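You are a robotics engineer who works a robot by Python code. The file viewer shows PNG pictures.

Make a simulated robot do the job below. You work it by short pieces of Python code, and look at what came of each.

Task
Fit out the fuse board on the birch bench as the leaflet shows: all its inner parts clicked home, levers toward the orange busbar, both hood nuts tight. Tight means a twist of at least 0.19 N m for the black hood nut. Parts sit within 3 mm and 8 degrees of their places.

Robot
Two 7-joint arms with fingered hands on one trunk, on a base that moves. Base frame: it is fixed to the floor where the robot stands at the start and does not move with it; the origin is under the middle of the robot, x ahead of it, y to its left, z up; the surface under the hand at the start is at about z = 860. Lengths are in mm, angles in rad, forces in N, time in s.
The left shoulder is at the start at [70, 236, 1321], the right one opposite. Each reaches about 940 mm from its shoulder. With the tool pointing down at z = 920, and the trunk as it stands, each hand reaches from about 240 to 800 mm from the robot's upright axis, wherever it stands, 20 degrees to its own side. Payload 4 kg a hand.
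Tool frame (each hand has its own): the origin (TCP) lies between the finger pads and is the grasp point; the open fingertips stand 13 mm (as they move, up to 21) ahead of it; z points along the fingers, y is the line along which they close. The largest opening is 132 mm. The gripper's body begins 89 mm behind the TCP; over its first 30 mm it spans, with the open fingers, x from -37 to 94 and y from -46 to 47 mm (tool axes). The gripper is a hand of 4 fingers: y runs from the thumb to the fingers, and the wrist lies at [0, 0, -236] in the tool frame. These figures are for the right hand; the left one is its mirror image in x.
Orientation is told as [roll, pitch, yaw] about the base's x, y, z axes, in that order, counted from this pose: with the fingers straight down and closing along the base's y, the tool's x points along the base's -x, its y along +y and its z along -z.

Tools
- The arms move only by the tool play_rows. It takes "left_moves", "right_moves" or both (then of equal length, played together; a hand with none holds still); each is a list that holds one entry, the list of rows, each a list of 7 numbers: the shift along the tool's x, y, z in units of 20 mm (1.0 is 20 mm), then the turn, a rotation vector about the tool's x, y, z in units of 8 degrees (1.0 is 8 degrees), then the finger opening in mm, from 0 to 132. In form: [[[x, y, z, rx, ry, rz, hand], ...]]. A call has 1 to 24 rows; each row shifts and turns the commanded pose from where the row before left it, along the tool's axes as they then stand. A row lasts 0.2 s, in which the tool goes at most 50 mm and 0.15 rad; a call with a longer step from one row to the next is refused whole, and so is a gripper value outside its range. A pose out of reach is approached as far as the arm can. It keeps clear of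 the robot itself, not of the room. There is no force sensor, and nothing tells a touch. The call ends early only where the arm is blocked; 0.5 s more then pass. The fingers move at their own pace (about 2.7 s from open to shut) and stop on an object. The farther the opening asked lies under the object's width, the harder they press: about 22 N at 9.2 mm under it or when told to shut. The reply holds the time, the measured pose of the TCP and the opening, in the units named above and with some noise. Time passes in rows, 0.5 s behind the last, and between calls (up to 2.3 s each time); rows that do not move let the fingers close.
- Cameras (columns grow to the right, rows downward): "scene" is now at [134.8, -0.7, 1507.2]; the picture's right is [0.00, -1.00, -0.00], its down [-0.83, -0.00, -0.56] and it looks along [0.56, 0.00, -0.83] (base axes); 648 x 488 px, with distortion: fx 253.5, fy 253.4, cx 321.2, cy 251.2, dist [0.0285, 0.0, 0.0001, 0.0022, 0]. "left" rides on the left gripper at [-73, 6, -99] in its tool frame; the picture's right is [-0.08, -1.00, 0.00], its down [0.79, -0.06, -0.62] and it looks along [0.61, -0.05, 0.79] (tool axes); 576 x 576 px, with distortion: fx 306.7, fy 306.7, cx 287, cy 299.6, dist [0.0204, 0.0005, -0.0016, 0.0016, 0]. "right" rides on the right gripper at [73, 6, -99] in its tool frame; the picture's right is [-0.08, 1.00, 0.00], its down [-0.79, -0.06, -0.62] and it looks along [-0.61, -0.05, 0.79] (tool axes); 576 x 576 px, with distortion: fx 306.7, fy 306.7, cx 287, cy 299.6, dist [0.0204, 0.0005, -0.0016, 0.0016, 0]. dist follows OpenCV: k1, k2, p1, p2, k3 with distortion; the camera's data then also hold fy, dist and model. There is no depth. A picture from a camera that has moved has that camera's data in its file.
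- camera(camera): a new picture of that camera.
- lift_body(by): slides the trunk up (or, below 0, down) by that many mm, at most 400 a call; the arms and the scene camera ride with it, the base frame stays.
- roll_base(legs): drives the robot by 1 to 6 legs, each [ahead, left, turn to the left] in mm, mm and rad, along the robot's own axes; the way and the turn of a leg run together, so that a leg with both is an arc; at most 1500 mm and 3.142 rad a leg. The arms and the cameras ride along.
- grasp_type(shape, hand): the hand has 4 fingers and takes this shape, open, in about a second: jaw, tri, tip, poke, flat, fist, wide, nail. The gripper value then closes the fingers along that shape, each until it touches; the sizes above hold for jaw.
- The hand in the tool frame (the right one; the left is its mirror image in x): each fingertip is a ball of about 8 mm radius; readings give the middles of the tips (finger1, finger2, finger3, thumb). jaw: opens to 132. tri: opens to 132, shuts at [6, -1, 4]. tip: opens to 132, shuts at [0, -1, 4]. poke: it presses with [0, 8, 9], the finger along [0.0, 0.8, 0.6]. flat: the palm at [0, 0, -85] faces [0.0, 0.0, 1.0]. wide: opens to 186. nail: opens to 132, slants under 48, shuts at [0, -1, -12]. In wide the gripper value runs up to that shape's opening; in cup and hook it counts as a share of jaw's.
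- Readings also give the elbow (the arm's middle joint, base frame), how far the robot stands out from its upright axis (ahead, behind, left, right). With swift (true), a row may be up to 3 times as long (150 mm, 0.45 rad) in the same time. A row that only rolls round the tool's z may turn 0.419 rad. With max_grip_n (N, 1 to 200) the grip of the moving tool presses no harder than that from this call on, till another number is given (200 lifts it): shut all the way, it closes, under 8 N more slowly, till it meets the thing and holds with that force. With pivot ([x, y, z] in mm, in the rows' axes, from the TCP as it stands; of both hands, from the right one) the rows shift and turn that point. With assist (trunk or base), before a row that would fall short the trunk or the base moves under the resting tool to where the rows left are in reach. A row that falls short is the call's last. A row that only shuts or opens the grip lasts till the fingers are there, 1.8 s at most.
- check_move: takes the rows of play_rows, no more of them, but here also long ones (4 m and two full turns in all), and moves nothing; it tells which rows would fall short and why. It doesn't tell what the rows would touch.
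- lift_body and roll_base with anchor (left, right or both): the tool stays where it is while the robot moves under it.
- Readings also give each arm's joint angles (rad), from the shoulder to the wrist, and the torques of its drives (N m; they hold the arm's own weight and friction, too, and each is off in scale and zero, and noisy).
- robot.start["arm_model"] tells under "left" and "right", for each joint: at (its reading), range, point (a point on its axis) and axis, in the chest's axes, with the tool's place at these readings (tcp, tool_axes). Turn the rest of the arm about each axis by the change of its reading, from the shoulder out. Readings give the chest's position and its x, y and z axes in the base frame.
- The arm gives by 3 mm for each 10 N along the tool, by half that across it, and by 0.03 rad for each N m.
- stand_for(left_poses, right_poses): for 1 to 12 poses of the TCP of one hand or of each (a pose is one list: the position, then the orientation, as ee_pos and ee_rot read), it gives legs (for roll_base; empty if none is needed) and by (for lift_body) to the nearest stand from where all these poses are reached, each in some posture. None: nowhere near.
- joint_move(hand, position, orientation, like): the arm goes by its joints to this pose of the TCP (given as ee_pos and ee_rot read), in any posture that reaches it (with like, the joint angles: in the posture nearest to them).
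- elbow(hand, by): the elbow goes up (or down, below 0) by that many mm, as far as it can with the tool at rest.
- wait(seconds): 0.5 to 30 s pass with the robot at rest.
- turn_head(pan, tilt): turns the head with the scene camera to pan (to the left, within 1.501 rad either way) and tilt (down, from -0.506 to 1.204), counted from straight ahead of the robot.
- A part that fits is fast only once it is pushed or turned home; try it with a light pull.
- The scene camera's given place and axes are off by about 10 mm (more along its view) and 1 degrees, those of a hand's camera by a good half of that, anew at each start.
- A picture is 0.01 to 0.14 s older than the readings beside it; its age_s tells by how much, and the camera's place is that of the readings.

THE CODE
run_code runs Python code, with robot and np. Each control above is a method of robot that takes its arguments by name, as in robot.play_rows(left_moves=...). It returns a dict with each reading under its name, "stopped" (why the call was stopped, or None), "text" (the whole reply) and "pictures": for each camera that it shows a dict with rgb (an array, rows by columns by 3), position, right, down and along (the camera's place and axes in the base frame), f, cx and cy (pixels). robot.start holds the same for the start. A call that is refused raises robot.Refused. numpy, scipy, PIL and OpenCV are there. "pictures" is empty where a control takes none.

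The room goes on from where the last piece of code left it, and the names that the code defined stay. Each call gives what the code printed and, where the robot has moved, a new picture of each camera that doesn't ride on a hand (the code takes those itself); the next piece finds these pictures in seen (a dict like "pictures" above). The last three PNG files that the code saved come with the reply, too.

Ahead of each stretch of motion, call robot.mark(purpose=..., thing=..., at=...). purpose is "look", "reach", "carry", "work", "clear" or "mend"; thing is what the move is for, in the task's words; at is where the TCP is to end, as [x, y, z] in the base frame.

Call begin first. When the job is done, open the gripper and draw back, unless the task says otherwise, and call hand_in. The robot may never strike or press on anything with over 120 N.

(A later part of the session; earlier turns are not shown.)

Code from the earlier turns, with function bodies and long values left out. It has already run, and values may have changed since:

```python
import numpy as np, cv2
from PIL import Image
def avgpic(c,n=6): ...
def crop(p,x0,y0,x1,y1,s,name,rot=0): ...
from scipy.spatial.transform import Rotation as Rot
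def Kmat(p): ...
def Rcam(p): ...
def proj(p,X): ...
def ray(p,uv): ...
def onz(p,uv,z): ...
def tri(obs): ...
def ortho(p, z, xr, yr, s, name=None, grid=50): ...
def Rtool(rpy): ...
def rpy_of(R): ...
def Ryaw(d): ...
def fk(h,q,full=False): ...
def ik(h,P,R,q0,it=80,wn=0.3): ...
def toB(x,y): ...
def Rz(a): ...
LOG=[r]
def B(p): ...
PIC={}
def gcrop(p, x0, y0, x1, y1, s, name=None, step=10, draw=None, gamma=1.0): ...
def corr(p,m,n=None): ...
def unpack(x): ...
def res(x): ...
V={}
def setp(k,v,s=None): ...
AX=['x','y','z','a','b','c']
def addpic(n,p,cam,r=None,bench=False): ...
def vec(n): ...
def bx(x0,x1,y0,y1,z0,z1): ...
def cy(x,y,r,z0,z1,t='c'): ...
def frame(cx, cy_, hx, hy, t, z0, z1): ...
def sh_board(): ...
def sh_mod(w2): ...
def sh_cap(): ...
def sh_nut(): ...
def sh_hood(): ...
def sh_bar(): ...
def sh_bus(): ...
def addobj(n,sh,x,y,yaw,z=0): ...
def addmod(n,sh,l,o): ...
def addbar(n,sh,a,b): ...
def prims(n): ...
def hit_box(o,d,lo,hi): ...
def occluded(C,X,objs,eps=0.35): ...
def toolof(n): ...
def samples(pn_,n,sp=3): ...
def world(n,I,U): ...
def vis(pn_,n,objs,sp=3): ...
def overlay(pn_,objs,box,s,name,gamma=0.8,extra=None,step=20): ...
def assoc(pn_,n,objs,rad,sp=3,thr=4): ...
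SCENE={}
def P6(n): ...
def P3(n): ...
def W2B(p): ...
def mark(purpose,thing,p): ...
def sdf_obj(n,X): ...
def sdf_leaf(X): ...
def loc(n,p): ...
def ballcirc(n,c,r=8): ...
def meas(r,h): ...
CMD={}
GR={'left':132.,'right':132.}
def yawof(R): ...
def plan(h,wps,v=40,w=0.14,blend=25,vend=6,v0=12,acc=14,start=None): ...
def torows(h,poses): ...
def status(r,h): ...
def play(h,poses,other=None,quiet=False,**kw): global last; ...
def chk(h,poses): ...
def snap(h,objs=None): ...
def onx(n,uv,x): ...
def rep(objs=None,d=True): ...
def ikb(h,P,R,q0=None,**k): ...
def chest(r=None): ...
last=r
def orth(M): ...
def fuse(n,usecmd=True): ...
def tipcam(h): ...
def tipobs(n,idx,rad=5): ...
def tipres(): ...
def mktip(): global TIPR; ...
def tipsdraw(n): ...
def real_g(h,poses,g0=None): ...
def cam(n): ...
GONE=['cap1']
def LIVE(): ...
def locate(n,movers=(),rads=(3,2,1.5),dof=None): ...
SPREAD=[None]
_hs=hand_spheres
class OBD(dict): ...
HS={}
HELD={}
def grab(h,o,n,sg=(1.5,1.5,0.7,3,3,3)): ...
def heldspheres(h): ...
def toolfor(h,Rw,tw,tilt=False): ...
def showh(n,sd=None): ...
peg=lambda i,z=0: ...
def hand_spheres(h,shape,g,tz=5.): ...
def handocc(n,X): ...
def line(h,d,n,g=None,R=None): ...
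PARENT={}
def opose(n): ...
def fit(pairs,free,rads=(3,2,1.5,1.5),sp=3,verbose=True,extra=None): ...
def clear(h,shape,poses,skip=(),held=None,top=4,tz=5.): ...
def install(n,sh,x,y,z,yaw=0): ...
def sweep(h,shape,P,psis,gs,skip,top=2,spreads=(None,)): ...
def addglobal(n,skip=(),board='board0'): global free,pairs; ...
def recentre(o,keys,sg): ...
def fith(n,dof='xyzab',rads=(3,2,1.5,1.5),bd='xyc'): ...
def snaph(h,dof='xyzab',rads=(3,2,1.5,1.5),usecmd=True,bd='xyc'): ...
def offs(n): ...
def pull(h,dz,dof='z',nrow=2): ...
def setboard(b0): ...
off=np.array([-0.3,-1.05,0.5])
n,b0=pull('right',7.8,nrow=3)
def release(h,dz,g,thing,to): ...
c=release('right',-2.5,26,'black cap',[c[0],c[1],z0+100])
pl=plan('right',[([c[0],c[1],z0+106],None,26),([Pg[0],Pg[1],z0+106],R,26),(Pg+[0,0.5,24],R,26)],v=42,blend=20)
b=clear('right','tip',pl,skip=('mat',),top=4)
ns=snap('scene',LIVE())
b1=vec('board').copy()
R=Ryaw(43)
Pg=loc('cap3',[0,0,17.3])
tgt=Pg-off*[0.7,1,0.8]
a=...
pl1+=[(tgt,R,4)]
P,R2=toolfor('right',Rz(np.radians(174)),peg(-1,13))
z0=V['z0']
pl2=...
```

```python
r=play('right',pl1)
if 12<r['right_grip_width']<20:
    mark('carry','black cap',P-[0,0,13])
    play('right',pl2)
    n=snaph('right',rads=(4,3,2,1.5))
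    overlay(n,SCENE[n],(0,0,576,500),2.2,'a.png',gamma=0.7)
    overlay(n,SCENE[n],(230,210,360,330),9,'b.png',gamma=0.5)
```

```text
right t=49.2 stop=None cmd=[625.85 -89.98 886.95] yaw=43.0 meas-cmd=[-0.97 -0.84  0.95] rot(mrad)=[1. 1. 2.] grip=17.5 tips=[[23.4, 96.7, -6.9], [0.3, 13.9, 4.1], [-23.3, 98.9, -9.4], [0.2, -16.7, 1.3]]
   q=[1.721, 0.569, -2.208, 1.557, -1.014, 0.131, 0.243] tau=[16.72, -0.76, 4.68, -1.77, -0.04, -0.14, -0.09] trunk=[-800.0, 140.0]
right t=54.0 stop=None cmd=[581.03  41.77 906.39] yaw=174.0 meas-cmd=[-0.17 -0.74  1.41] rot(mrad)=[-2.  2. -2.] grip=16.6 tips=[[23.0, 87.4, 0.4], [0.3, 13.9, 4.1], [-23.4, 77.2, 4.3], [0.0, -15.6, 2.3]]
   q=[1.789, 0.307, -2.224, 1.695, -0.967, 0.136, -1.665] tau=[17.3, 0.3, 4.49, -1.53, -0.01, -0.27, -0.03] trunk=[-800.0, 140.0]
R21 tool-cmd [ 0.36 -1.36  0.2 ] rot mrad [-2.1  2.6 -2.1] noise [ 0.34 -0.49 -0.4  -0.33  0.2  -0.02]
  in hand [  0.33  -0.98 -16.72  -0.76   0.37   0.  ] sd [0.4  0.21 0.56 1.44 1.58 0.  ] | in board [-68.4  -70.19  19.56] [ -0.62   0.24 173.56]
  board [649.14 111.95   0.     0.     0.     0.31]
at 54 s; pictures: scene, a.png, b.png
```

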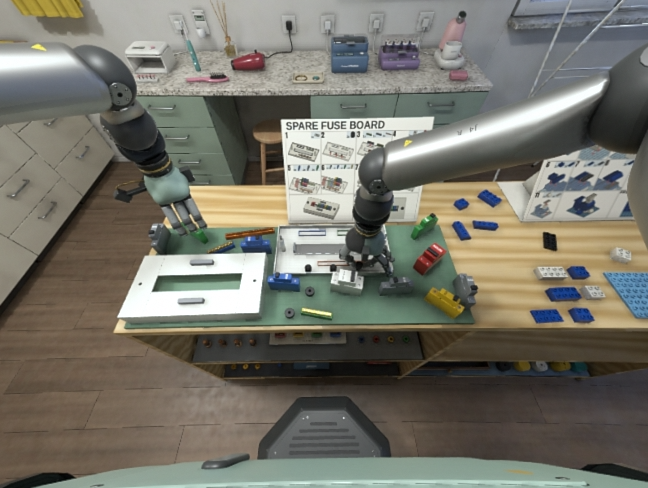

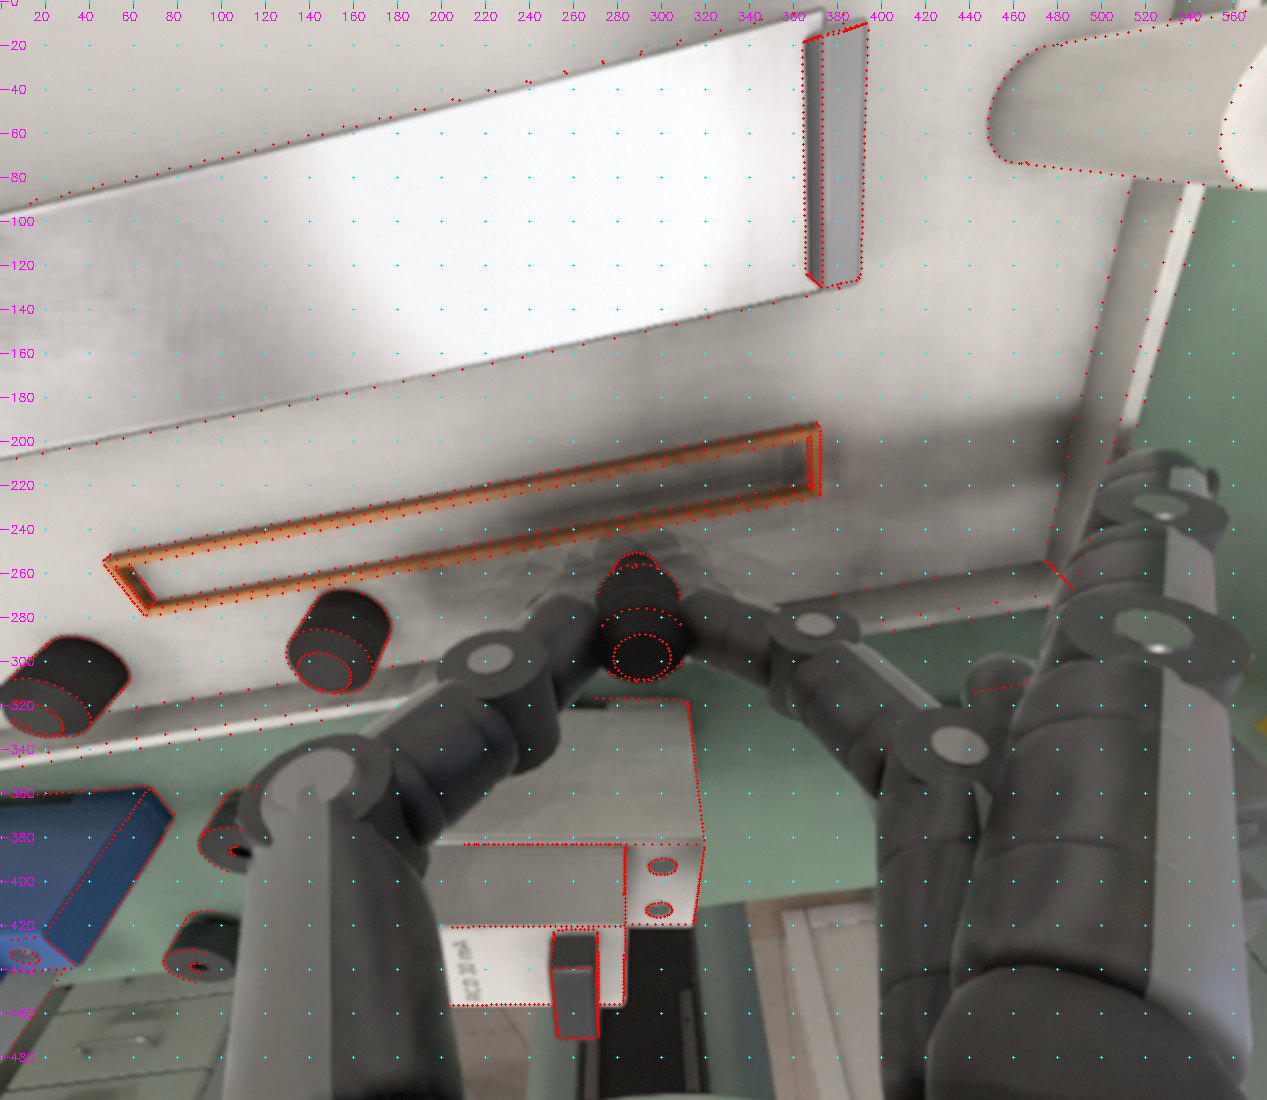

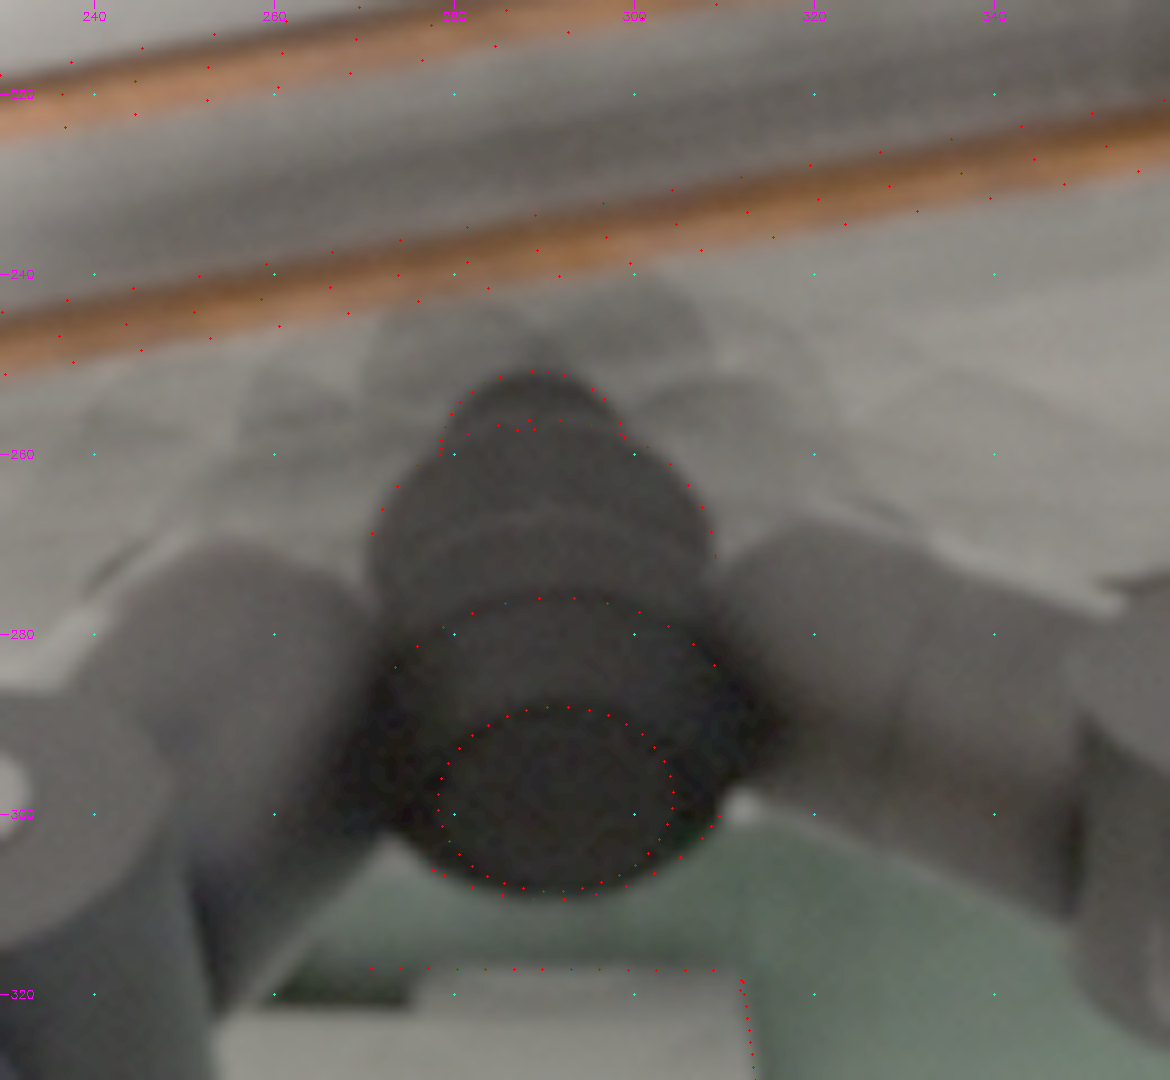

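```python
r=robot.wait(seconds=0.5); last=r; LOG.append(r); status(r,'right')
def hand_spheres(h,shape,g,tz=5.):
    if shape!='tip': return _hs(h,shape,g,tz)
    S,L=_hs(h,shape,g,tz); y=(102 if g>22 else 77) if SPREAD[0] is None else SPREAD[0]; ys=np.broadcast_to(y,(2,))
    m=np.char.startswith(L,'out'); S=S[~m]; L=L[~m]; E=[];EL=[]; rs=(8,9.5,11,11.5)
    for x,y in zip((23,-23) if h=='right' else (-23,23),ys):
        k=(101.5-y)/23.5; A=np.array([(101.3,-11.4),(89,-27),(68,-53),(35,-92)])*(1-k)+np.array([(78,3.6),(73,-15.5),(60,-46.5),(35,-92)])*k; A[0,1]+=8*k*(1-k)
        for j in range(3):
            n_=int(np.linalg.norm(A[j]-A[j+1])/5)+1
            for s in np.arange(n_)/n_: E.append([x,*(A[j]*(1-s)+A[j+1]*s),rs[j]*(1-s)+rs[j+1]*s]); EL.append('out'+('tip' if j==0 and s<.3 else str(j)))
    return np.vstack([S,E]),np.r_[L,EL]
tp=np.array(r['right_fingertips']); SPREAD[0]=(tp[0,1],tp[2,1])
for psi in (150,155,160,165,170,174,180,195,200,205):
    P,R=toolfor('right',Rz(np.radians(psi)),peg(-1,-0.5)); print(psi,clear('right','tip',[(P,R,16.6)],skip=('mat',),top=3))
SPREAD[0]=None
```

```text
right t=54.5 stop=None cmd=[581.03  41.77 906.39] yaw=174.0 meas-cmd=[ 0.08 -0.87  1.61] rot(mrad)=[-2.  2. -2.] grip=16.6 tips=[[23.0, 87.4, 0.4], [0.3, 13.9, 4.1], [-23.4, 77.2, 4.3], [0.0, -15.6, 2.3]]
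   q=[1.789, 0.307, -2.224, 1.696, -0.967, 0.134, -1.663] tau=[17.27, 0.68, 4.66, -1.24, -0.09, -0.28, -0.04] trunk=[-800.0, 140.0]
150 [('gr1', (-4.0, 'outtip')), ('board', (-3.4, 'midtip')), ('rcd', (28.6, 'mid1'))]
155 [('board', (-4.5, 'outtip')), ('gr1', (0.7, 'outtip')), ('capP1', (29.3, 'thumb1'))]
160 [('board', (-4.3, 'outtip')), ('gr1', (5.8, 'outtip')), ('capP1', (27.7, 'thumb1'))]
165 [('board', (-4.4, 'outtip')), ('gr1', (11.4, 'outtip')), ('capP1', (26.4, 'thumb1'))]
170 [('board', (-4.4, 'outtip')), ('gr1', (17.1, 'out1')), ('capP1', (25.4, 'thumb1'))]
174 [('board', (-4.1, 'outtip')), ('gr1', (21.7, 'out1')), ('capP1', (24.9, 'thumb1'))]
180 [('board', (-3.1, 'outtip')), ('rcd', (23.8, 'thumb2')), ('capP1', (24.6, 'thumb1'))]
195 [('board', (1.1, 'thumbtip')), ('rcd', (12.3, 'thumb2')), ('capP1', (26.0, 'thumb1'))]
200 [('board', (-0.4, 'thumbtip')), ('rcd', (8.8, 'thumb2')), ('capP1', (27.2, 'thumb1'))]
205 [('board', (-2.9, 'outtip')), ('rcd', (5.4, 'thumb2')), ('capP1', (28.7, 'thumb1'))]
at 55 s; pictures: scene
```

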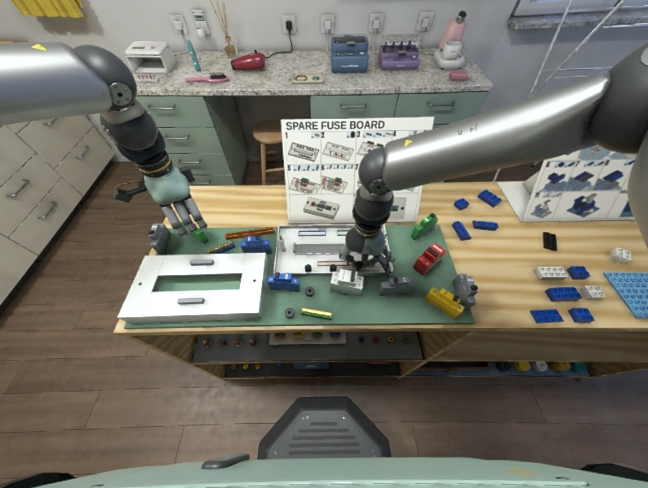

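```python
off,_=offs(n); Rw=Rz(np.radians(194)); P1,R=toolfor('right',Rw,peg(-1,10))
pl=plan('right',[(P1-off+[0,0,2],R,4),(P1-off,R,4)],v=20,w=0.13)
SPREAD[0]=(87.4,77); print(clear('right','tip',[(a,b,16.6) for a,b,_ in pl],skip=('mat',),top=3),clear('right','tip',[(P1-[0,0,10.5],R,16.6)],skip=('mat',),top=3)); SPREAD[0]=None
play('right',pl); recentre('cap3h','xyz',(.5,.5,.5)); n=snaph('right',dof='xyz')
```

```text
[('board', (3.9, 'outtip')), ('rcd', (12.8, 'thumb2')), ('gr1', (28.1, 'out1'))] [('board', (1.4, 'thumbtip')), ('rcd', (13.1, 'thumb2')), ('capP1', (25.8, 'thumb1'))]
right t=55.8 stop=None cmd=[580.67  42.18 903.31] yaw=-166.0 meas-cmd=[-0.71  0.35 -0.01] rot(mrad)=[-8.  5.  2.] grip=16.6 tips=[[23.0, 87.4, 0.4], [0.3, 13.9, 4.1], [-23.4, 77.2, 4.3], [0.0, -15.6, 2.3]]
   q=[1.778, 0.3, -2.222, 1.684, -0.97, 0.134, -2.019] tau=[17.34, -0.16, 4.34, -1.94, -0.08, -0.15, -0.07] trunk=[-800.0, 140.0]
R22 tool-cmd [ 1.21 -0.98  0.61] rot mrad [-5.2  3.   1.9] noise [ 1.19 -0.94  0.76  0.4  -2.71  0.09]
  in hand [  0.19  -1.   -16.59  -0.76   0.37   0.  ] sd [0.27 0.13 0.36 0.   0.   0.  ] | in board [-69.95 -69.23  17.01] [  -0.51    0.13 -166.29]
  board [650.87 111.75   0.     0.     0.     0.4 ]
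at 56 s; pictures: scene
```

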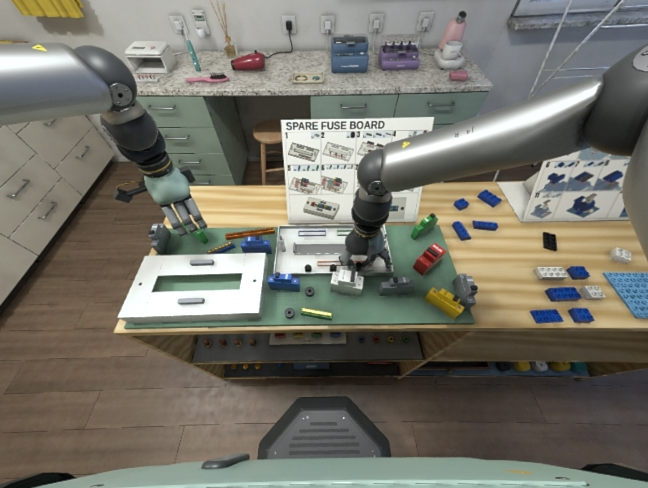

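```python
def fith(n,dof='xyzab',rads=(3,2,1.5,1.5),bd='xyc',only=True):
    b=HELD[PIC[n]['cam']]; recentre('board','xyc',(2,2,1))
    objs=[a for a in SCENE[n] if not only or a=='board' or a in PARENT or '@' in a]
    sd=fit([(n,a) for a in objs],P6(n)+[f'{b}.{a}' for a in dof]+['board.'+a for a in bd],rads=rads,verbose=False); showh(n,sd); print('  board',vec('board'))
setboard([649.3,111.9,0,0,0,0.35]); fith(n,'xyz')
overlay(n,SCENE[n],(0,0,576,500),2.2,'a.png',gamma=0.7)
overlay(n,SCENE[n],(230,210,360,330),9,'b.png',gamma=0.5)
```

```text
R22 tool-cmd [-0.15 -0.17  0.22] rot mrad [-5.6  6.2  1.8] noise [ 0.15 -0.1   0.13  0.04  0.46 -0.03]
  in hand [  0.22  -1.   -16.58  -0.76   0.37   0.  ] sd [0.27 0.13 0.36 0.   0.   0.  ] | in board [-68.42 -69.58  16.63] [  -0.53   -0.05 -166.28]
  board [647.91 112.87   0.     0.     0.     0.39]
at 56 s; pictures: a.png, b.png
```

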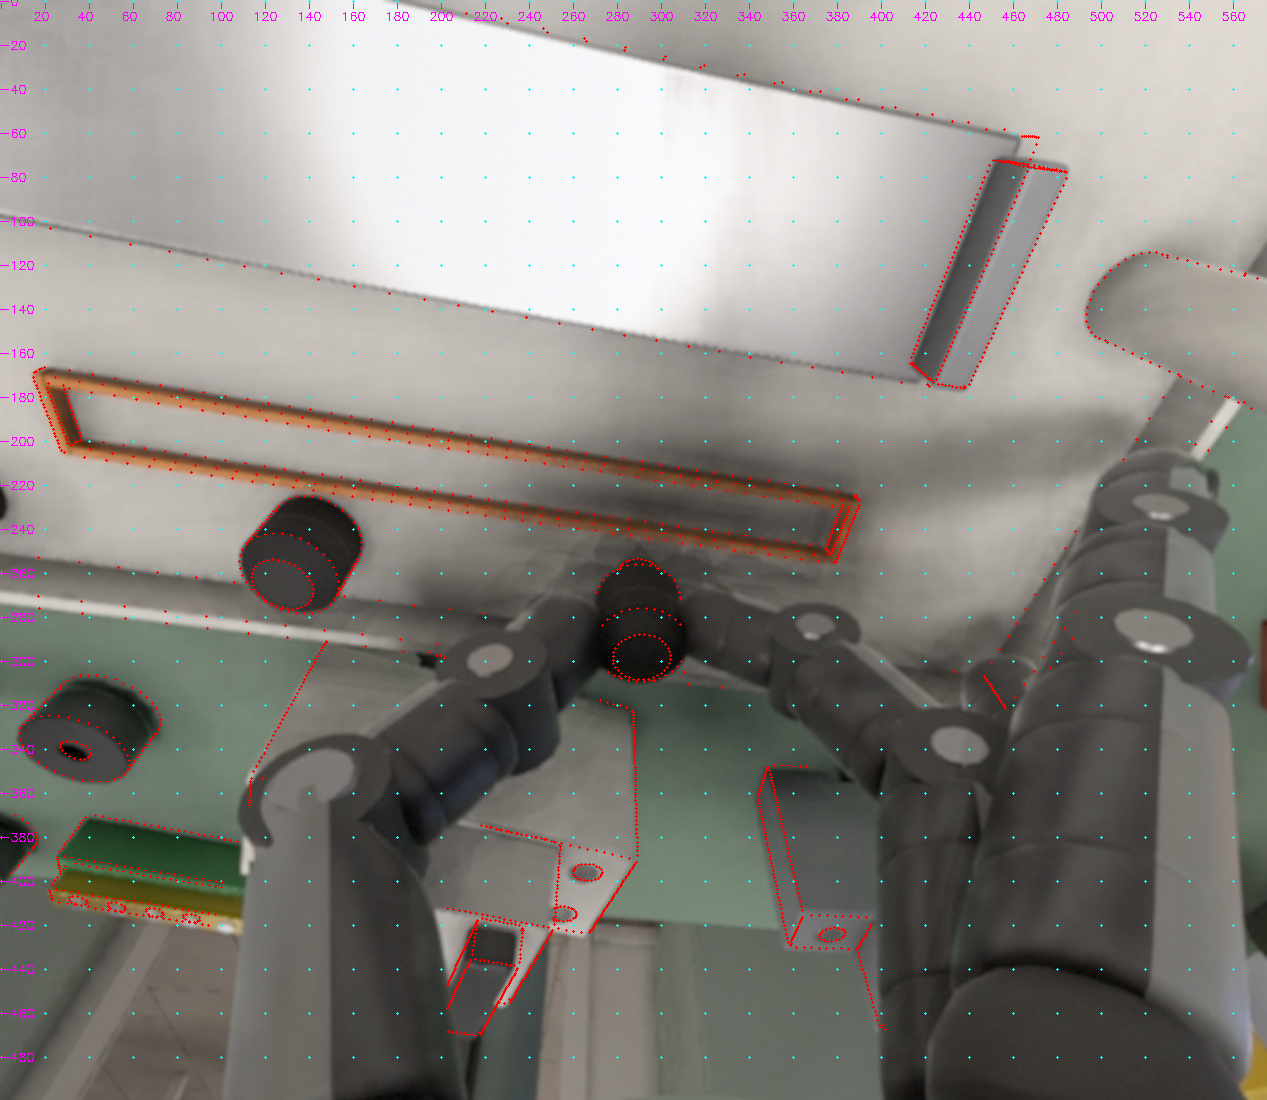

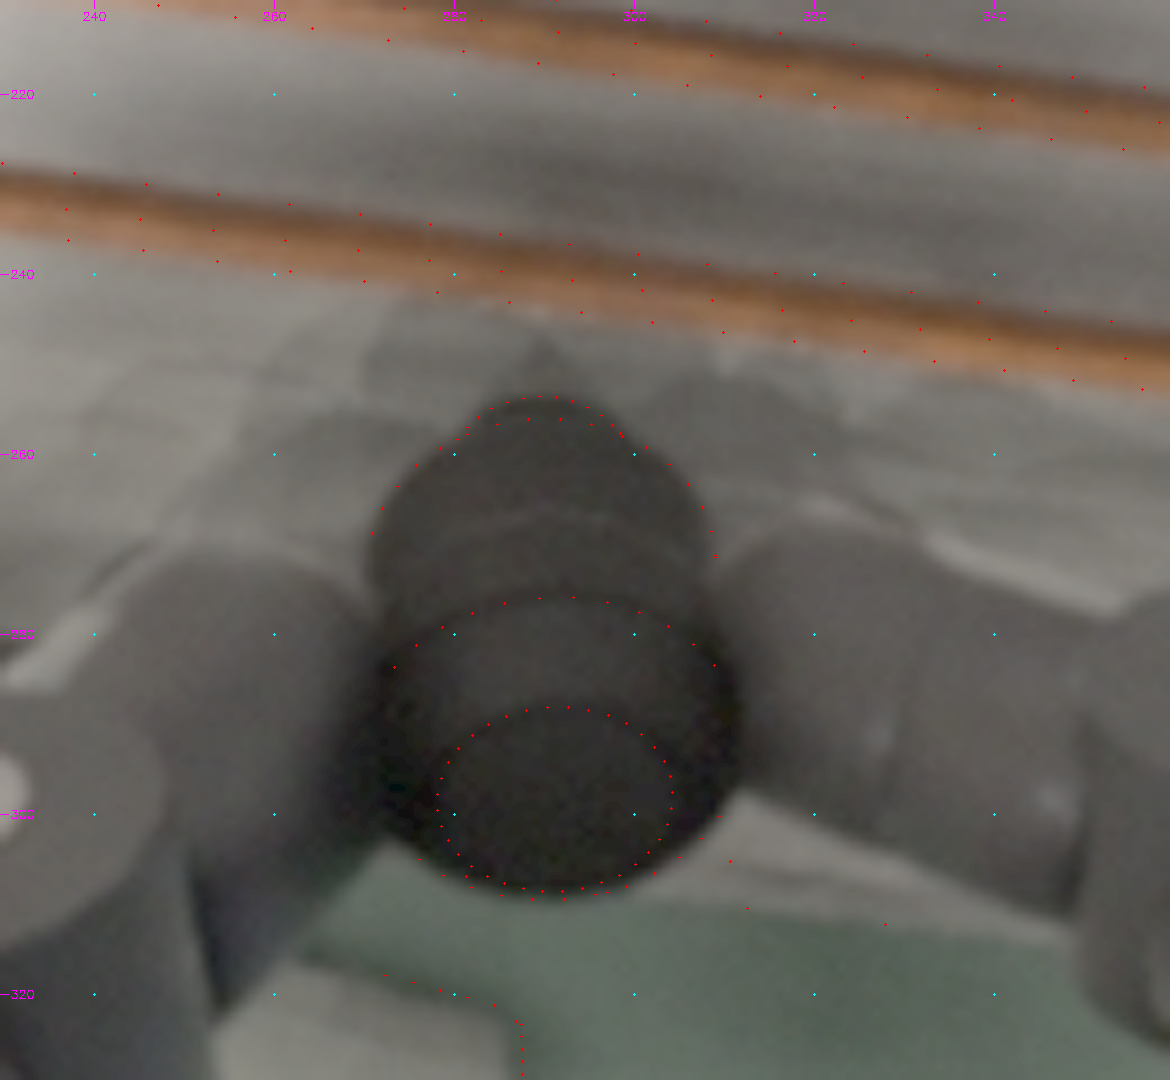

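```python
def inboard(n):
    b=HELD[PIC[n]['cam']]; Ro,to=opose(f'{b}@{n}'); Rb,tb=opose('board'); return Rb.T@(to-tb),Rot.from_matrix(Rb.T@Ro).as_euler('xyz',degrees=True)
c=CMD['right'][0].copy(); R=CMD['right'][1]; d=np.array([-0.6,-0.3,0])
pl=[(c+d+[0,0,-z],R,4) for z in (0.5,3.5,7,10,13,15,16.6)]
mark('work','black cap',c+d-[0,0,10])
play('right',pl); recentre('cap3h','xyz',(.3,.3,1.5)); n=snaph('right',dof='z',usecmd=False); zpress=inboard(n)[0][2]
a=gcrop(PIC[n],200,200,390,340,5,gamma=0.5)
n,b0=pull('right',offs(n)[0][2]+2.8,nrow=3)
b=gcrop(PIC[n],200,200,390,340,5,gamma=0.5); Image.fromarray(np.vstack([a,b])).save('a.png'); print(zpress,inboard(n)[0][2])
```

```text
right t=57.2 stop=None cmd=[580.07  41.88 886.71] yaw=-166.0 meas-cmd=[-0.34 -0.26  5.19] rot(mrad)=[-5.  2. -1.] grip=16.6 tips=[[23.0, 87.4, 0.4], [0.3, 13.9, 4.1], [-23.4, 77.2, 4.3], [0.0, -15.6, 2.3]]
   q=[1.754, 0.293, -2.231, 1.667, -0.956, 0.119, -2.026] tau=[13.77, 0.03, 3.43, -1.91, 0.37, -0.75, -0.07] trunk=[-800.0, 140.0]
R23 tool-cmd [-0.09 -0.52  5.04] rot mrad [-5.1  3.3 -0.4] noise [-0.04  0.07 -0.2  -0.9   0.47 -0.03]
  in hand [  0.22  -1.   -15.52  -0.76   0.37   0.  ] sd [0.  0.  0.2 0.  0.  0. ] | in board [-69.18 -69.66   5.91] [  -0.52    0.12 -166.32]
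  board [648.29 112.22   0.     0.     0.     0.3 ]
right t=58.1 stop=None cmd=[580.07  41.88 894.55] yaw=-166.0 meas-cmd=[-0.4  -0.39 -1.75] rot(mrad)=[-7.  6.  1.] grip=16.4 tips=[[23.0, 87.4, 0.4], [0.3, 13.9, 4.1], [-23.4, 77.2, 4.3], [-0.7, -15.9, 3.7]]
   q=[1.759, 0.295, -2.229, 1.674, -0.962, 0.12, -2.021] tau=[19.44, -0.17, 5.81, -2.05, 0.01, -0.43, -0.04] trunk=[-800.0, 140.0]
R24 tool-cmd [-0.77  0.09 -0.41] rot mrad [-6.2  7.   0.3] noise [-0.06  0.04 -0.01 -0.02  0.08 -0.02]
  in hand [  0.22  -1.   -16.71  -0.76   0.37   0.  ] sd [0.   0.   0.16 0.   0.   0.  ] | in board [-70.12 -69.03   7.8 ] [   0.05   -0.27 -165.97]
  board [648.87 111.88   0.05   0.59  -0.03  -0.01]
5.913409081637269 7.798466455591265
at 58 s; pictures: scene, a.png
```

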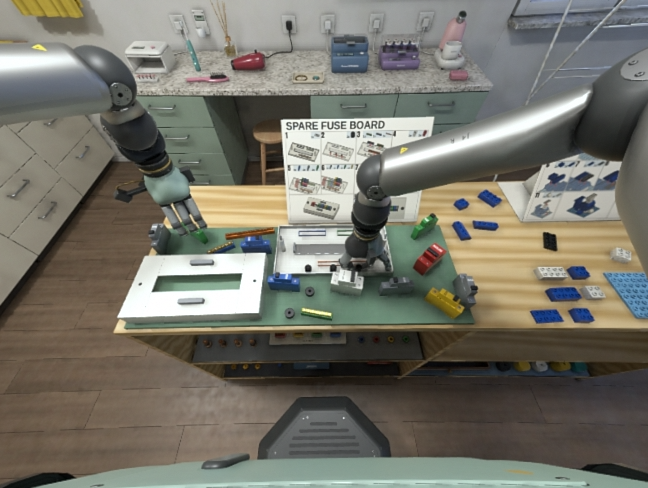

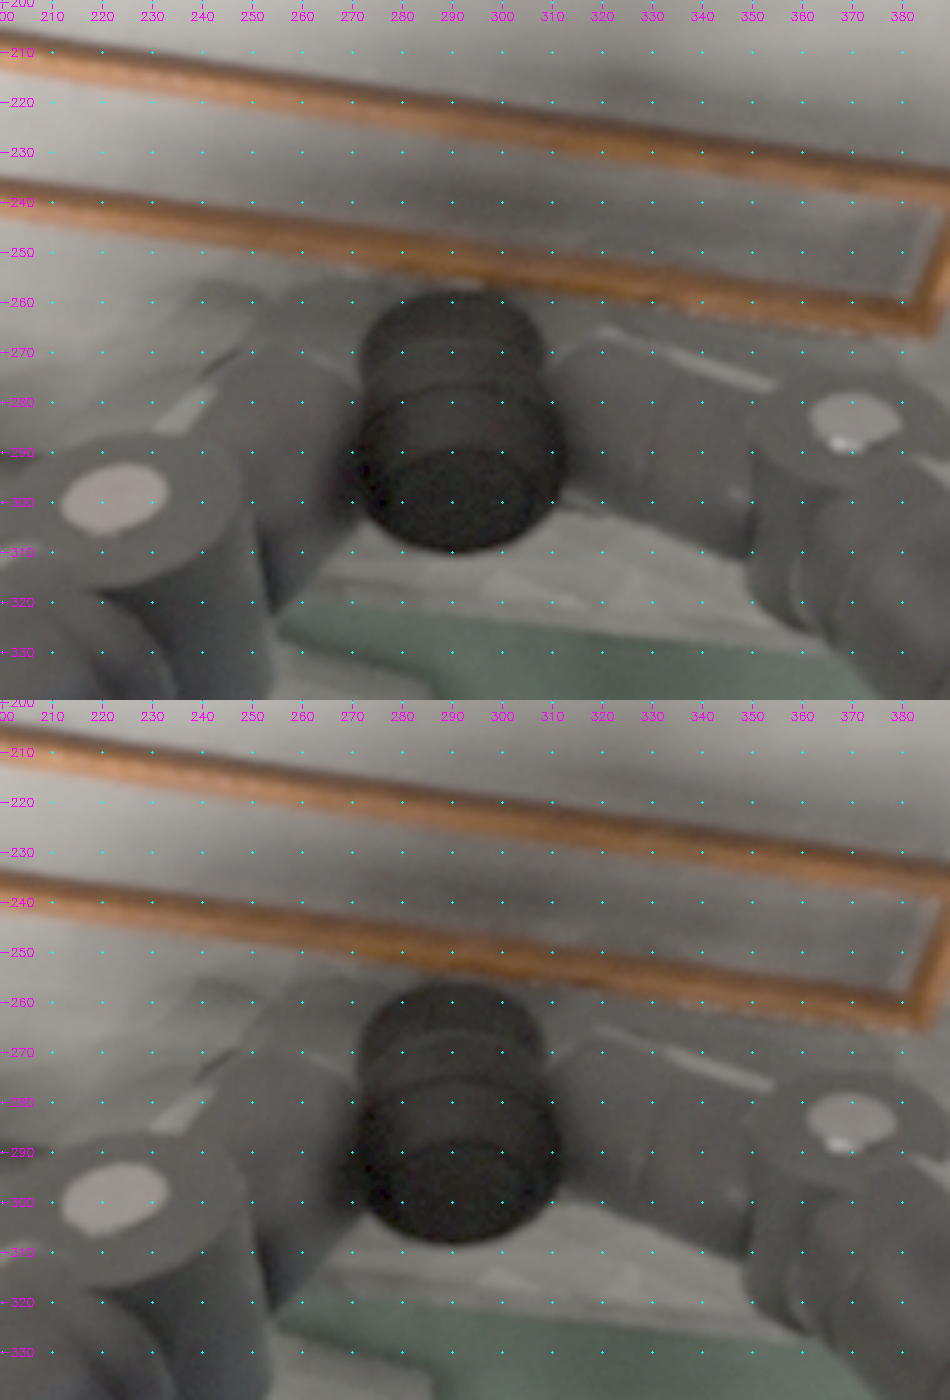

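```python
setboard([649.2,111.8,0,0,0,0.35]); install('capP2','cap',V['pegV'],-V['pegD'],V['bF']); HELD.pop('right')
c=CMD['right'][0].copy()+[0,0,-1.5]; R=CMD['right'][1]; z0=V['z0']
mark('clear','black cap',[c[0],c[1],z0+120])
pl=[(c,R,28),(c+[0,0,.05],R,28),(c+[0,0,.1],R,28),(c+[0,0,5],R,28),(c+[0,0,18],R,28)]
pl+=plan('right',[([c[0],c[1],z0+105],None,28),([c[0]-30,c[1]+25,z0+125],Ryaw(175),28)],start=(c+[0,0,18],R,28),v0=20,vend=10)
SPREAD[0]=102; print(clear('right','tip',pl[3:],skip=('mat',),top=3)); SPREAD[0]=None
play('right',pl)
Pg=loc('gbar',[0,0,25.3]); mark('reach','green earth bar',Pg)
r=robot.grasp_type(shape='jaw',hand='right'); last=r; LOG.append(r); GR['right']=132; status(r,'right')
R=Ryaw(90+V['gbar.c'])
pl=plan('right',[([Pg[0],Pg[1],z0+115],R,26),(Pg+[0,0.7,28],R,26)],v=30,blend=30)
print(len(pl),clear('right','jaw',real_g('right',pl),skip=('mat',)),clear('right','jaw',[(Pg,R,24)]))
```

```text
[('board', (0.2, 'thumbtip')), ('capP2', (4.4, 'midtip')), ('rcd', (10.6, 'thumb2'))]
right t=61.5 stop=None cmd=[550.07  66.88 995.31] yaw=175.0 meas-cmd=[ 0.01 -1.28  0.59] rot(mrad)=[-2. -2.  5.] grip=27.2 tips=[[23.0, 102.6, -11.4], [-0.3, 21.0, 4.7], [-22.9, 103.0, -12.5], [0.0, -23.6, 4.4]]
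   q=[1.93, 0.337, -2.068, 1.868, -1.122, 0.213, -1.557] tau=[16.38, 0.48, 5.08, -1.97, -0.14, -0.13, -0.03] trunk=[-800.0, 140.0]
right t=62.4 stop=None cmd=[550.07  66.88 995.31] yaw=175.0 meas-cmd=[ 0.01 -0.96  1.09] rot(mrad)=[-2. -2.  5.] grip=123.9 tips=[[22.8, 75.2, 5.3], [-0.5, 71.2, 5.6], [-23.7, 74.7, 3.8], [0.8, -71.5, 5.2]]
   q=[1.929, 0.337, -2.066, 1.868, -1.122, 0.213, -1.557] tau=[15.66, 0.66, 4.97, -2.09, -0.02, -0.17, -0.05] trunk=[-800.0, 140.0]
15 [('gbar', (22.4, 'thumbtip')), ('rcd', (37.1, 'outtip')), ('nutA', (37.9, 'thumbtip')), ('nutB', (38.9, 'outtip'))] [('gbar', (6.5, 'outtip')), ('mat', (11.6, 'thumbtip')), ('nutA', (24.3, 'thumb0')), ('rcd', (25.3, 'thumb2'))]
at 63 s; pictures: scene
```

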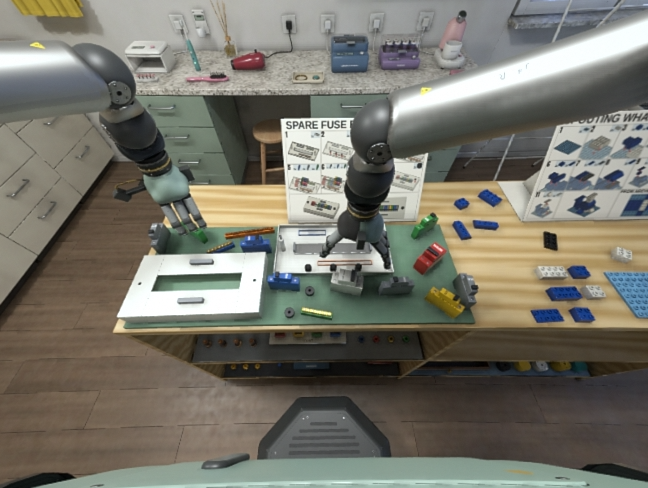

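```python
n=snap('right',LIVE()); fuse(n); recentre('board','xyc',(2,2,1)); locate(n,['board'],rads=(4,3,2,1.5))
fit([(n,o) for o in PARENT],[f'{o}.z' for o in PARENT],rads=(2,1.5)); print([vec(o)[2] for o in PARENT])
overlay(n,SCENE[n],(0,0,576,500),2.2,'a.png',gamma=0.7); nA=n
play('right',pl)
n=snap('right',LIVE()); fuse(n); off=locate(n,['gbar'])
overlay(n,SCENE[n],(0,0,576,500),2.2,'b.png',gamma=0.7)
```

```text
R25 tool [550.73  64.86 995.91] tool-cmd [ 0.65 -2.02  0.59] rot mrad [-3.9 -1.1  4.7] noise [ 0.26 -1.54  0.16 -1.67 -0.98 -1.57]
   board [648.95 111.89   0.     0.     0.     0.33] sd [0.05 0.08 0.03]
n 166 med|e| 0.17 last step 0.03
[np.float64(6.258077382815273), np.float64(6.234310990068414), np.float64(6.493433297459117)]
right t=66.0 stop=None cmd=[449.88 157.9  923.61] yaw=79.1 meas-cmd=[-0.35 -2.55  2.29] rot(mrad)=[-0.  3.  2.] grip=25.1 tips=[[22.8, 20.7, 4.9], [0.3, 20.8, 5.4], [-22.9, 20.8, 4.9], [0.8, -22.3, 3.9]]
   q=[1.698, 0.11, -1.977, 1.941, -1.159, -0.023, 0.426] tau=[13.8, 0.12, 4.99, -0.33, -0.02, -0.15, -0.14] trunk=[-800.0, 140.0]
R26 tool [449.39 155.83 926.28] tool-cmd [-0.49 -2.07  2.66] rot mrad [-2.1  0.6  2.6] noise [-0.74 -0.07  1.27 -2.33 -1.07 -0.24]
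   gbar [449.75 157.14   0.     0.     0.   -11.19] sd [0.07 0.07 0.1 ]
at 66 s; pictures: scene, a.png, b.png
```

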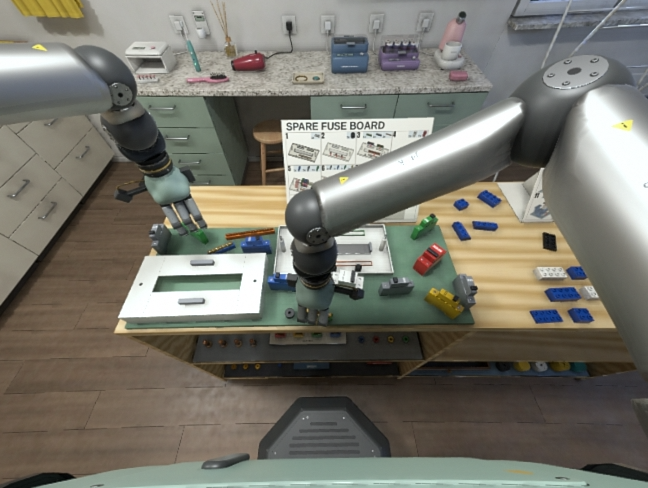

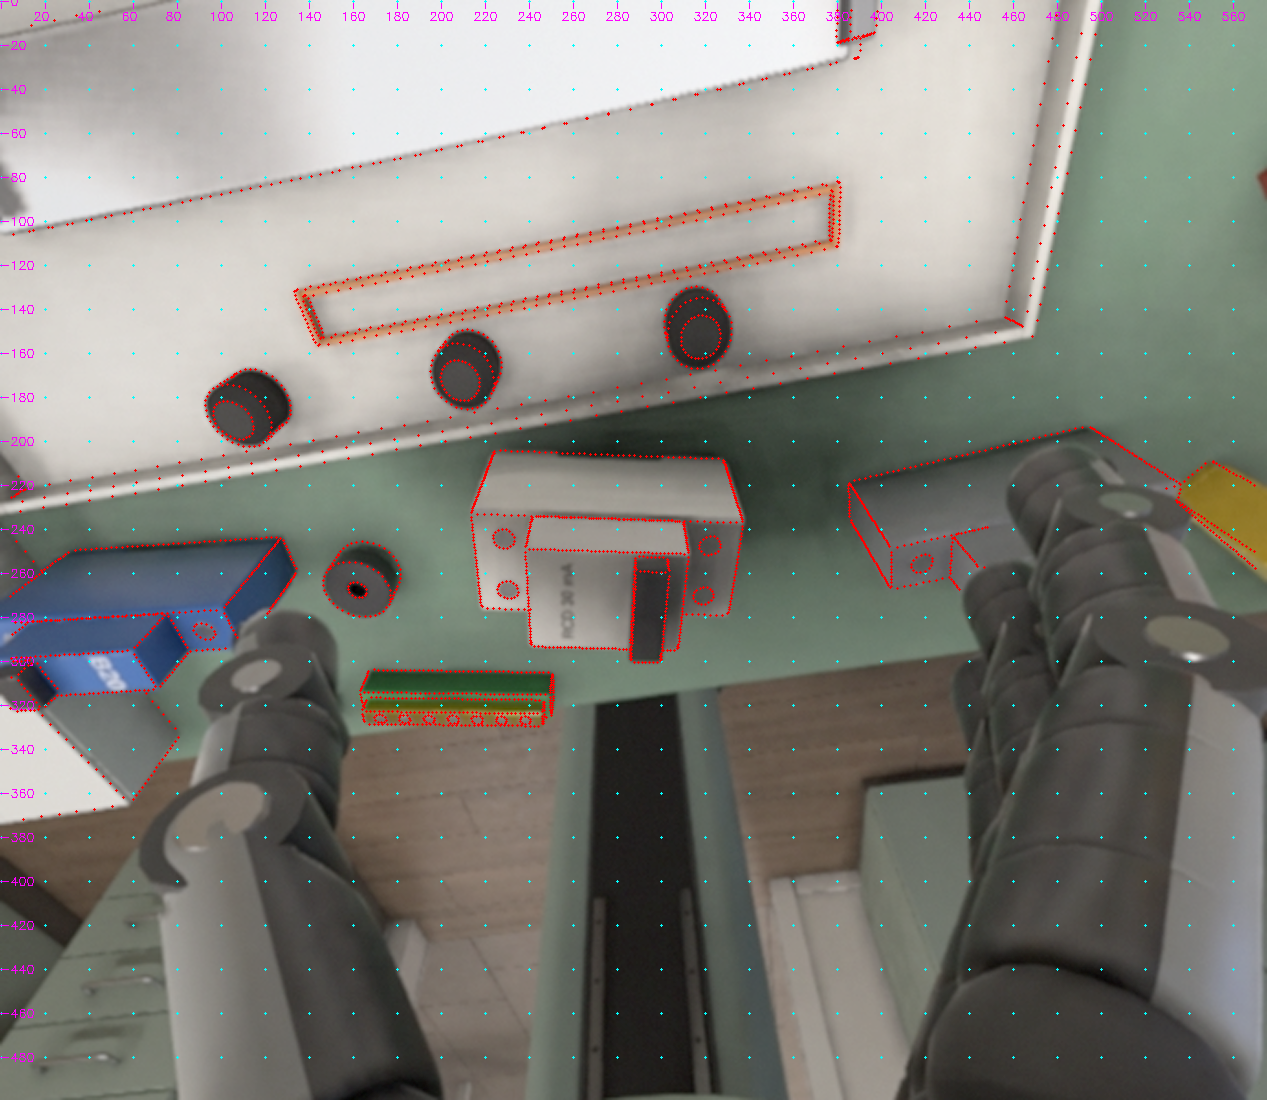

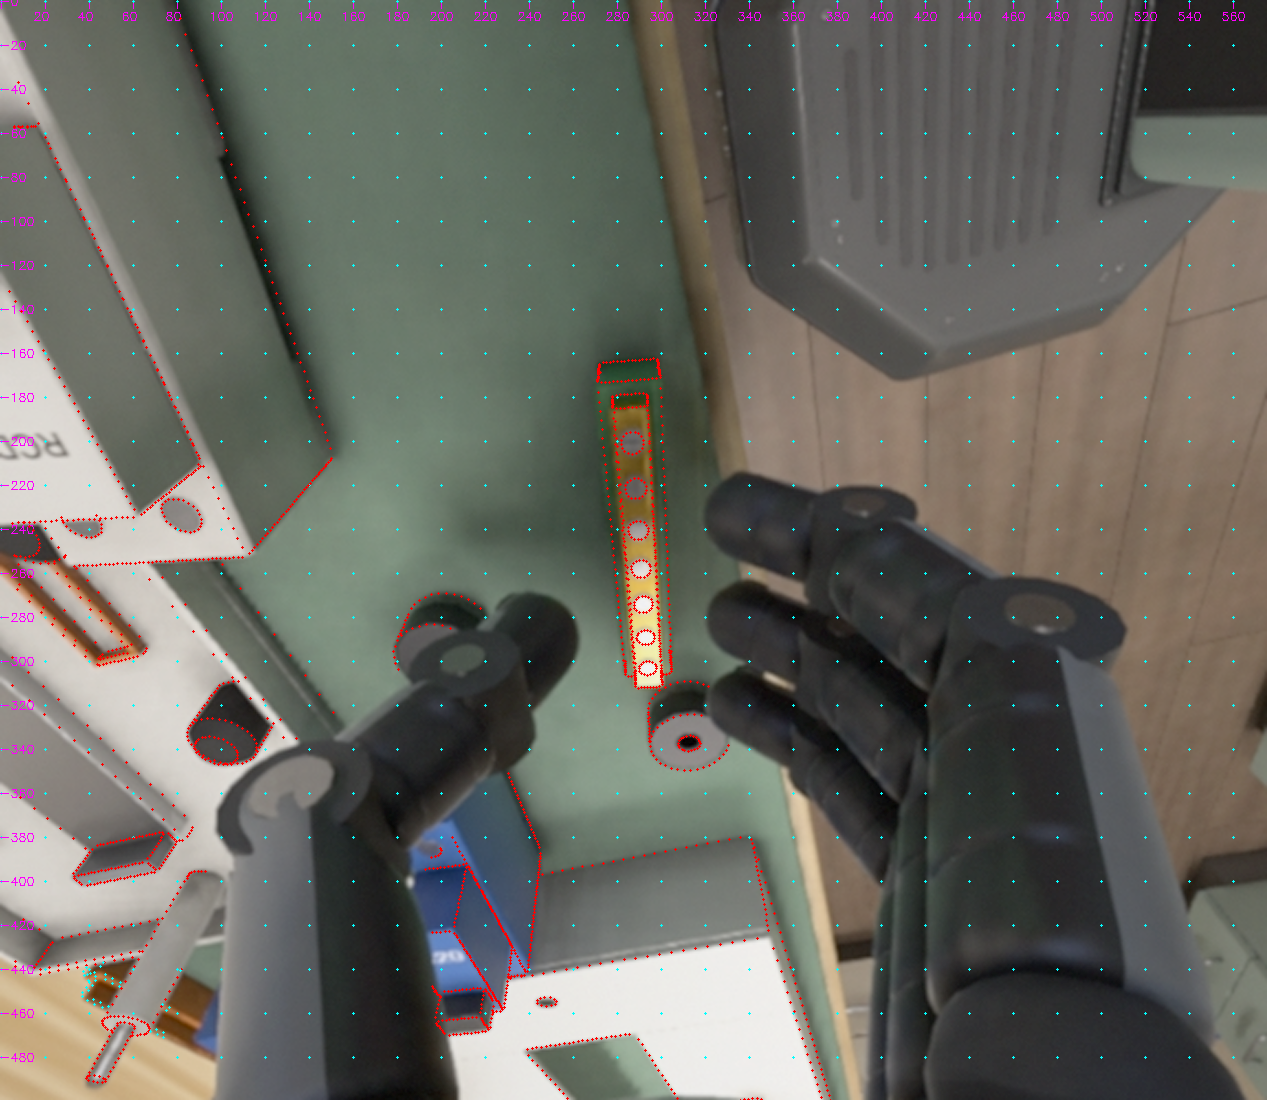

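```python
R=Ryaw(90+V['gbar.c']-0.15); Pg=loc('gbar',[0,0,24.5]); tgt=Pg-np.array([-0.4,-1.9,1.7])
pl=plan('right',[(tgt+[0,0,17],R,20),(tgt,R,20)],v=10,vend=3,blend=3); pl+=[(tgt,R,0)]
play('right',pl)
n=snap('right',LIVE()); fuse(n); locate(n,['gbar'],dof=P6)
overlay(n,SCENE[n],(170,150,420,390),5,'b.png',gamma=0.6)
```

```text
right t=68.2 stop=None cmd=[450.15 159.04 893.11] yaw=78.7 meas-cmd=[-0.81 -1.44  1.69] rot(mrad)=[0. 2. 2.] grip=9.2 tips=[[23.2, 11.5, 4.1], [-0.2, 10.6, 4.7], [-22.7, 11.1, 5.2], [0.3, -15.3, 3.1]]
   q=[1.637, 0.091, -2.018, 1.89, -1.129, -0.072, 0.403] tau=[14.05, 0.04, 4.49, -0.41, -0.07, -0.14, -0.05] trunk=[-800.0, 140.0]
R27 tool [449.61 157.1  894.73] tool-cmd [-0.54 -1.94  1.62] rot mrad [-1.2  1.2  1.3] noise [-0.54 -0.94  0.68 -2.14 -0.4  -0.63]
   gbar [448.1  154.41   2.93  -1.74   4.2  -11.46] sd [0.29 0.67 0.75 0.49 0.49 0.13]
at 68 s; pictures: scene, b.png
```

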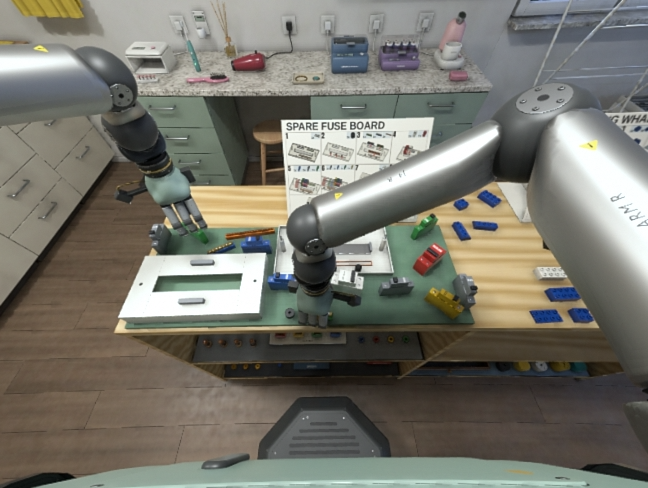

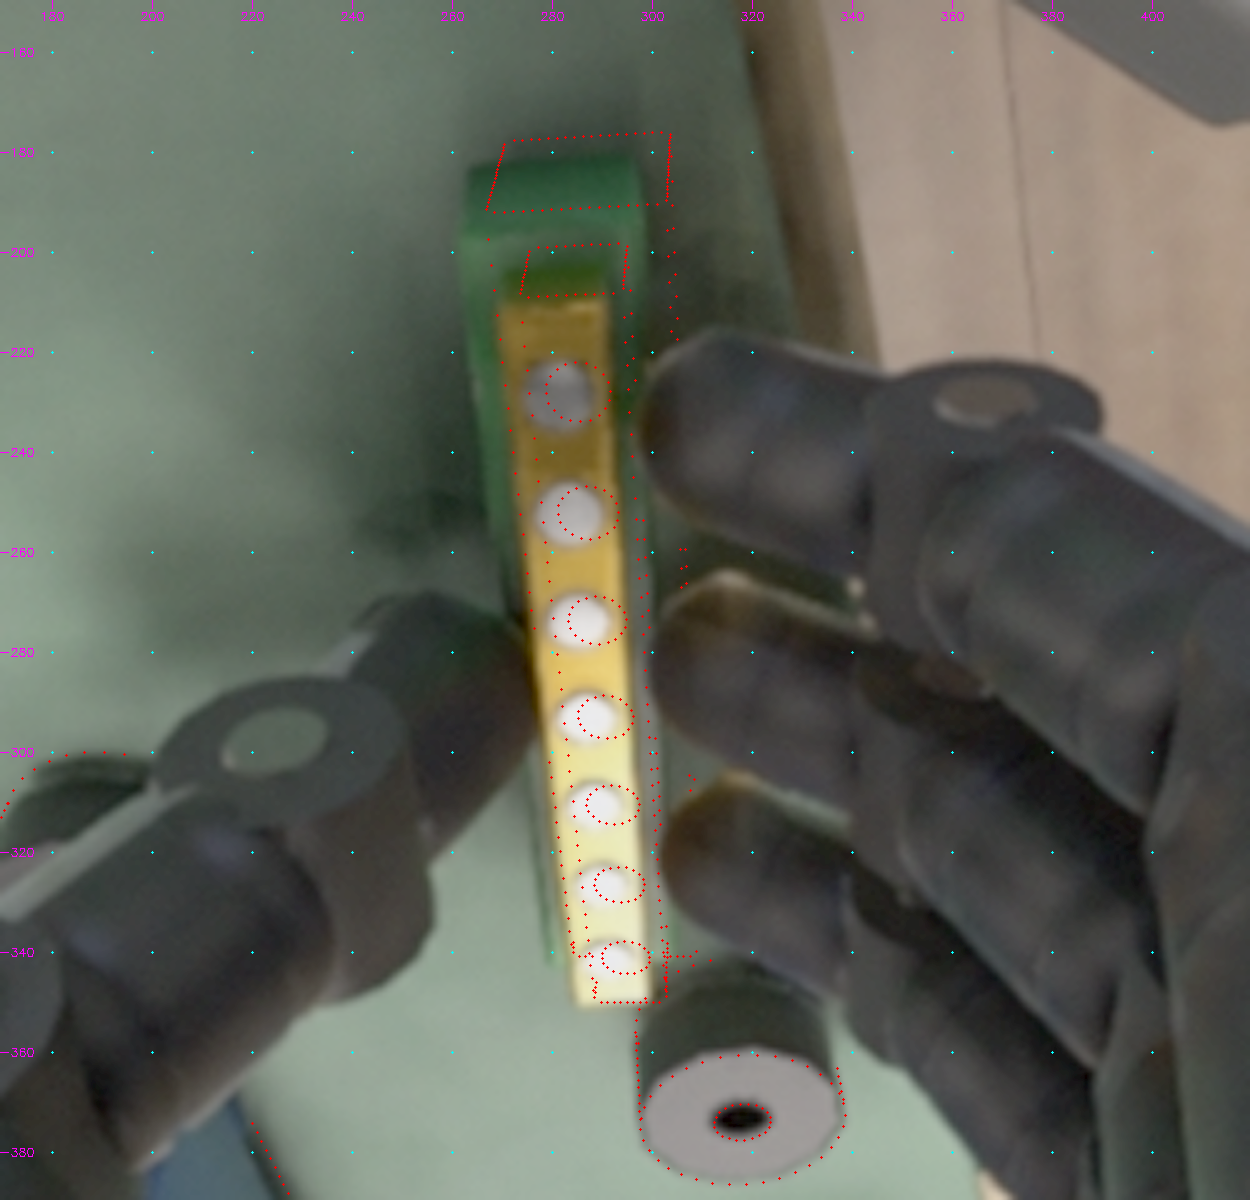

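```python
def score(n,o,rad=1.5):
    I,U,T,X,uv=vis(n,o,SCENE[n],3); a=assoc(n,o,SCENE[n],rad)
    if a is None: return 0
    e=((proj(cam(n),world(o,a['I'],a['U']))-a['uv'])*a['nr']).sum(1); return float((a['w']*np.exp(-(e/0.7)**2)).sum())
def multifit(n,o,base,keys,starts,rads=(3,2,1.5)):
    """starts: list of dicts of offsets"""
    v0={k:V[k] for k in P6(base)}; best=None; out=[]
    for st in starts:
        V.update(v0)
        for a,d in st.items(): V[f'{base}.{a}']+=d
        try: sd=fit([(n,o)],[f'{base}.{a}' for a in keys],rads=rads,verbose=False)
        except ValueError: continue
        s=score(n,o); out.append(round(s))
        if best is None or s>best[0]: best=(s,{k:V[k] for k in v0},sd)
    V.update(best[1]); print('scores',out,base,vec(base),'sd',np.array(list(best[2].values()))); return best[2]
addobj('gbar','bar',449.75,157.14,-11.19); grab('right','gbar',n,sg=(1,3,1,3,1.5,2)); SCENE[n].remove('gbar'); SCENE[n].append('gbarh@'+n)
multifit(n,'gbarh@'+n,'gbarh','xyzabc',[{'y':d} for d in (-3,-2,-1,0,1)])
overlay(n,SCENE[n],(170,150,420,390),5,'b.png',gamma=0.6)
```

```text
gbarh [  0.1   -0.15 -24.42   0.08  -0.05 -89.93]
scores [312, 317, 119, 128, 46] gbarh [ -0.7   -2.58 -23.62  -0.36  -0.31 -90.39] sd [0.25 0.09 0.26 0.23 0.24 0.06]
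at 68 s; pictures: b.png
```

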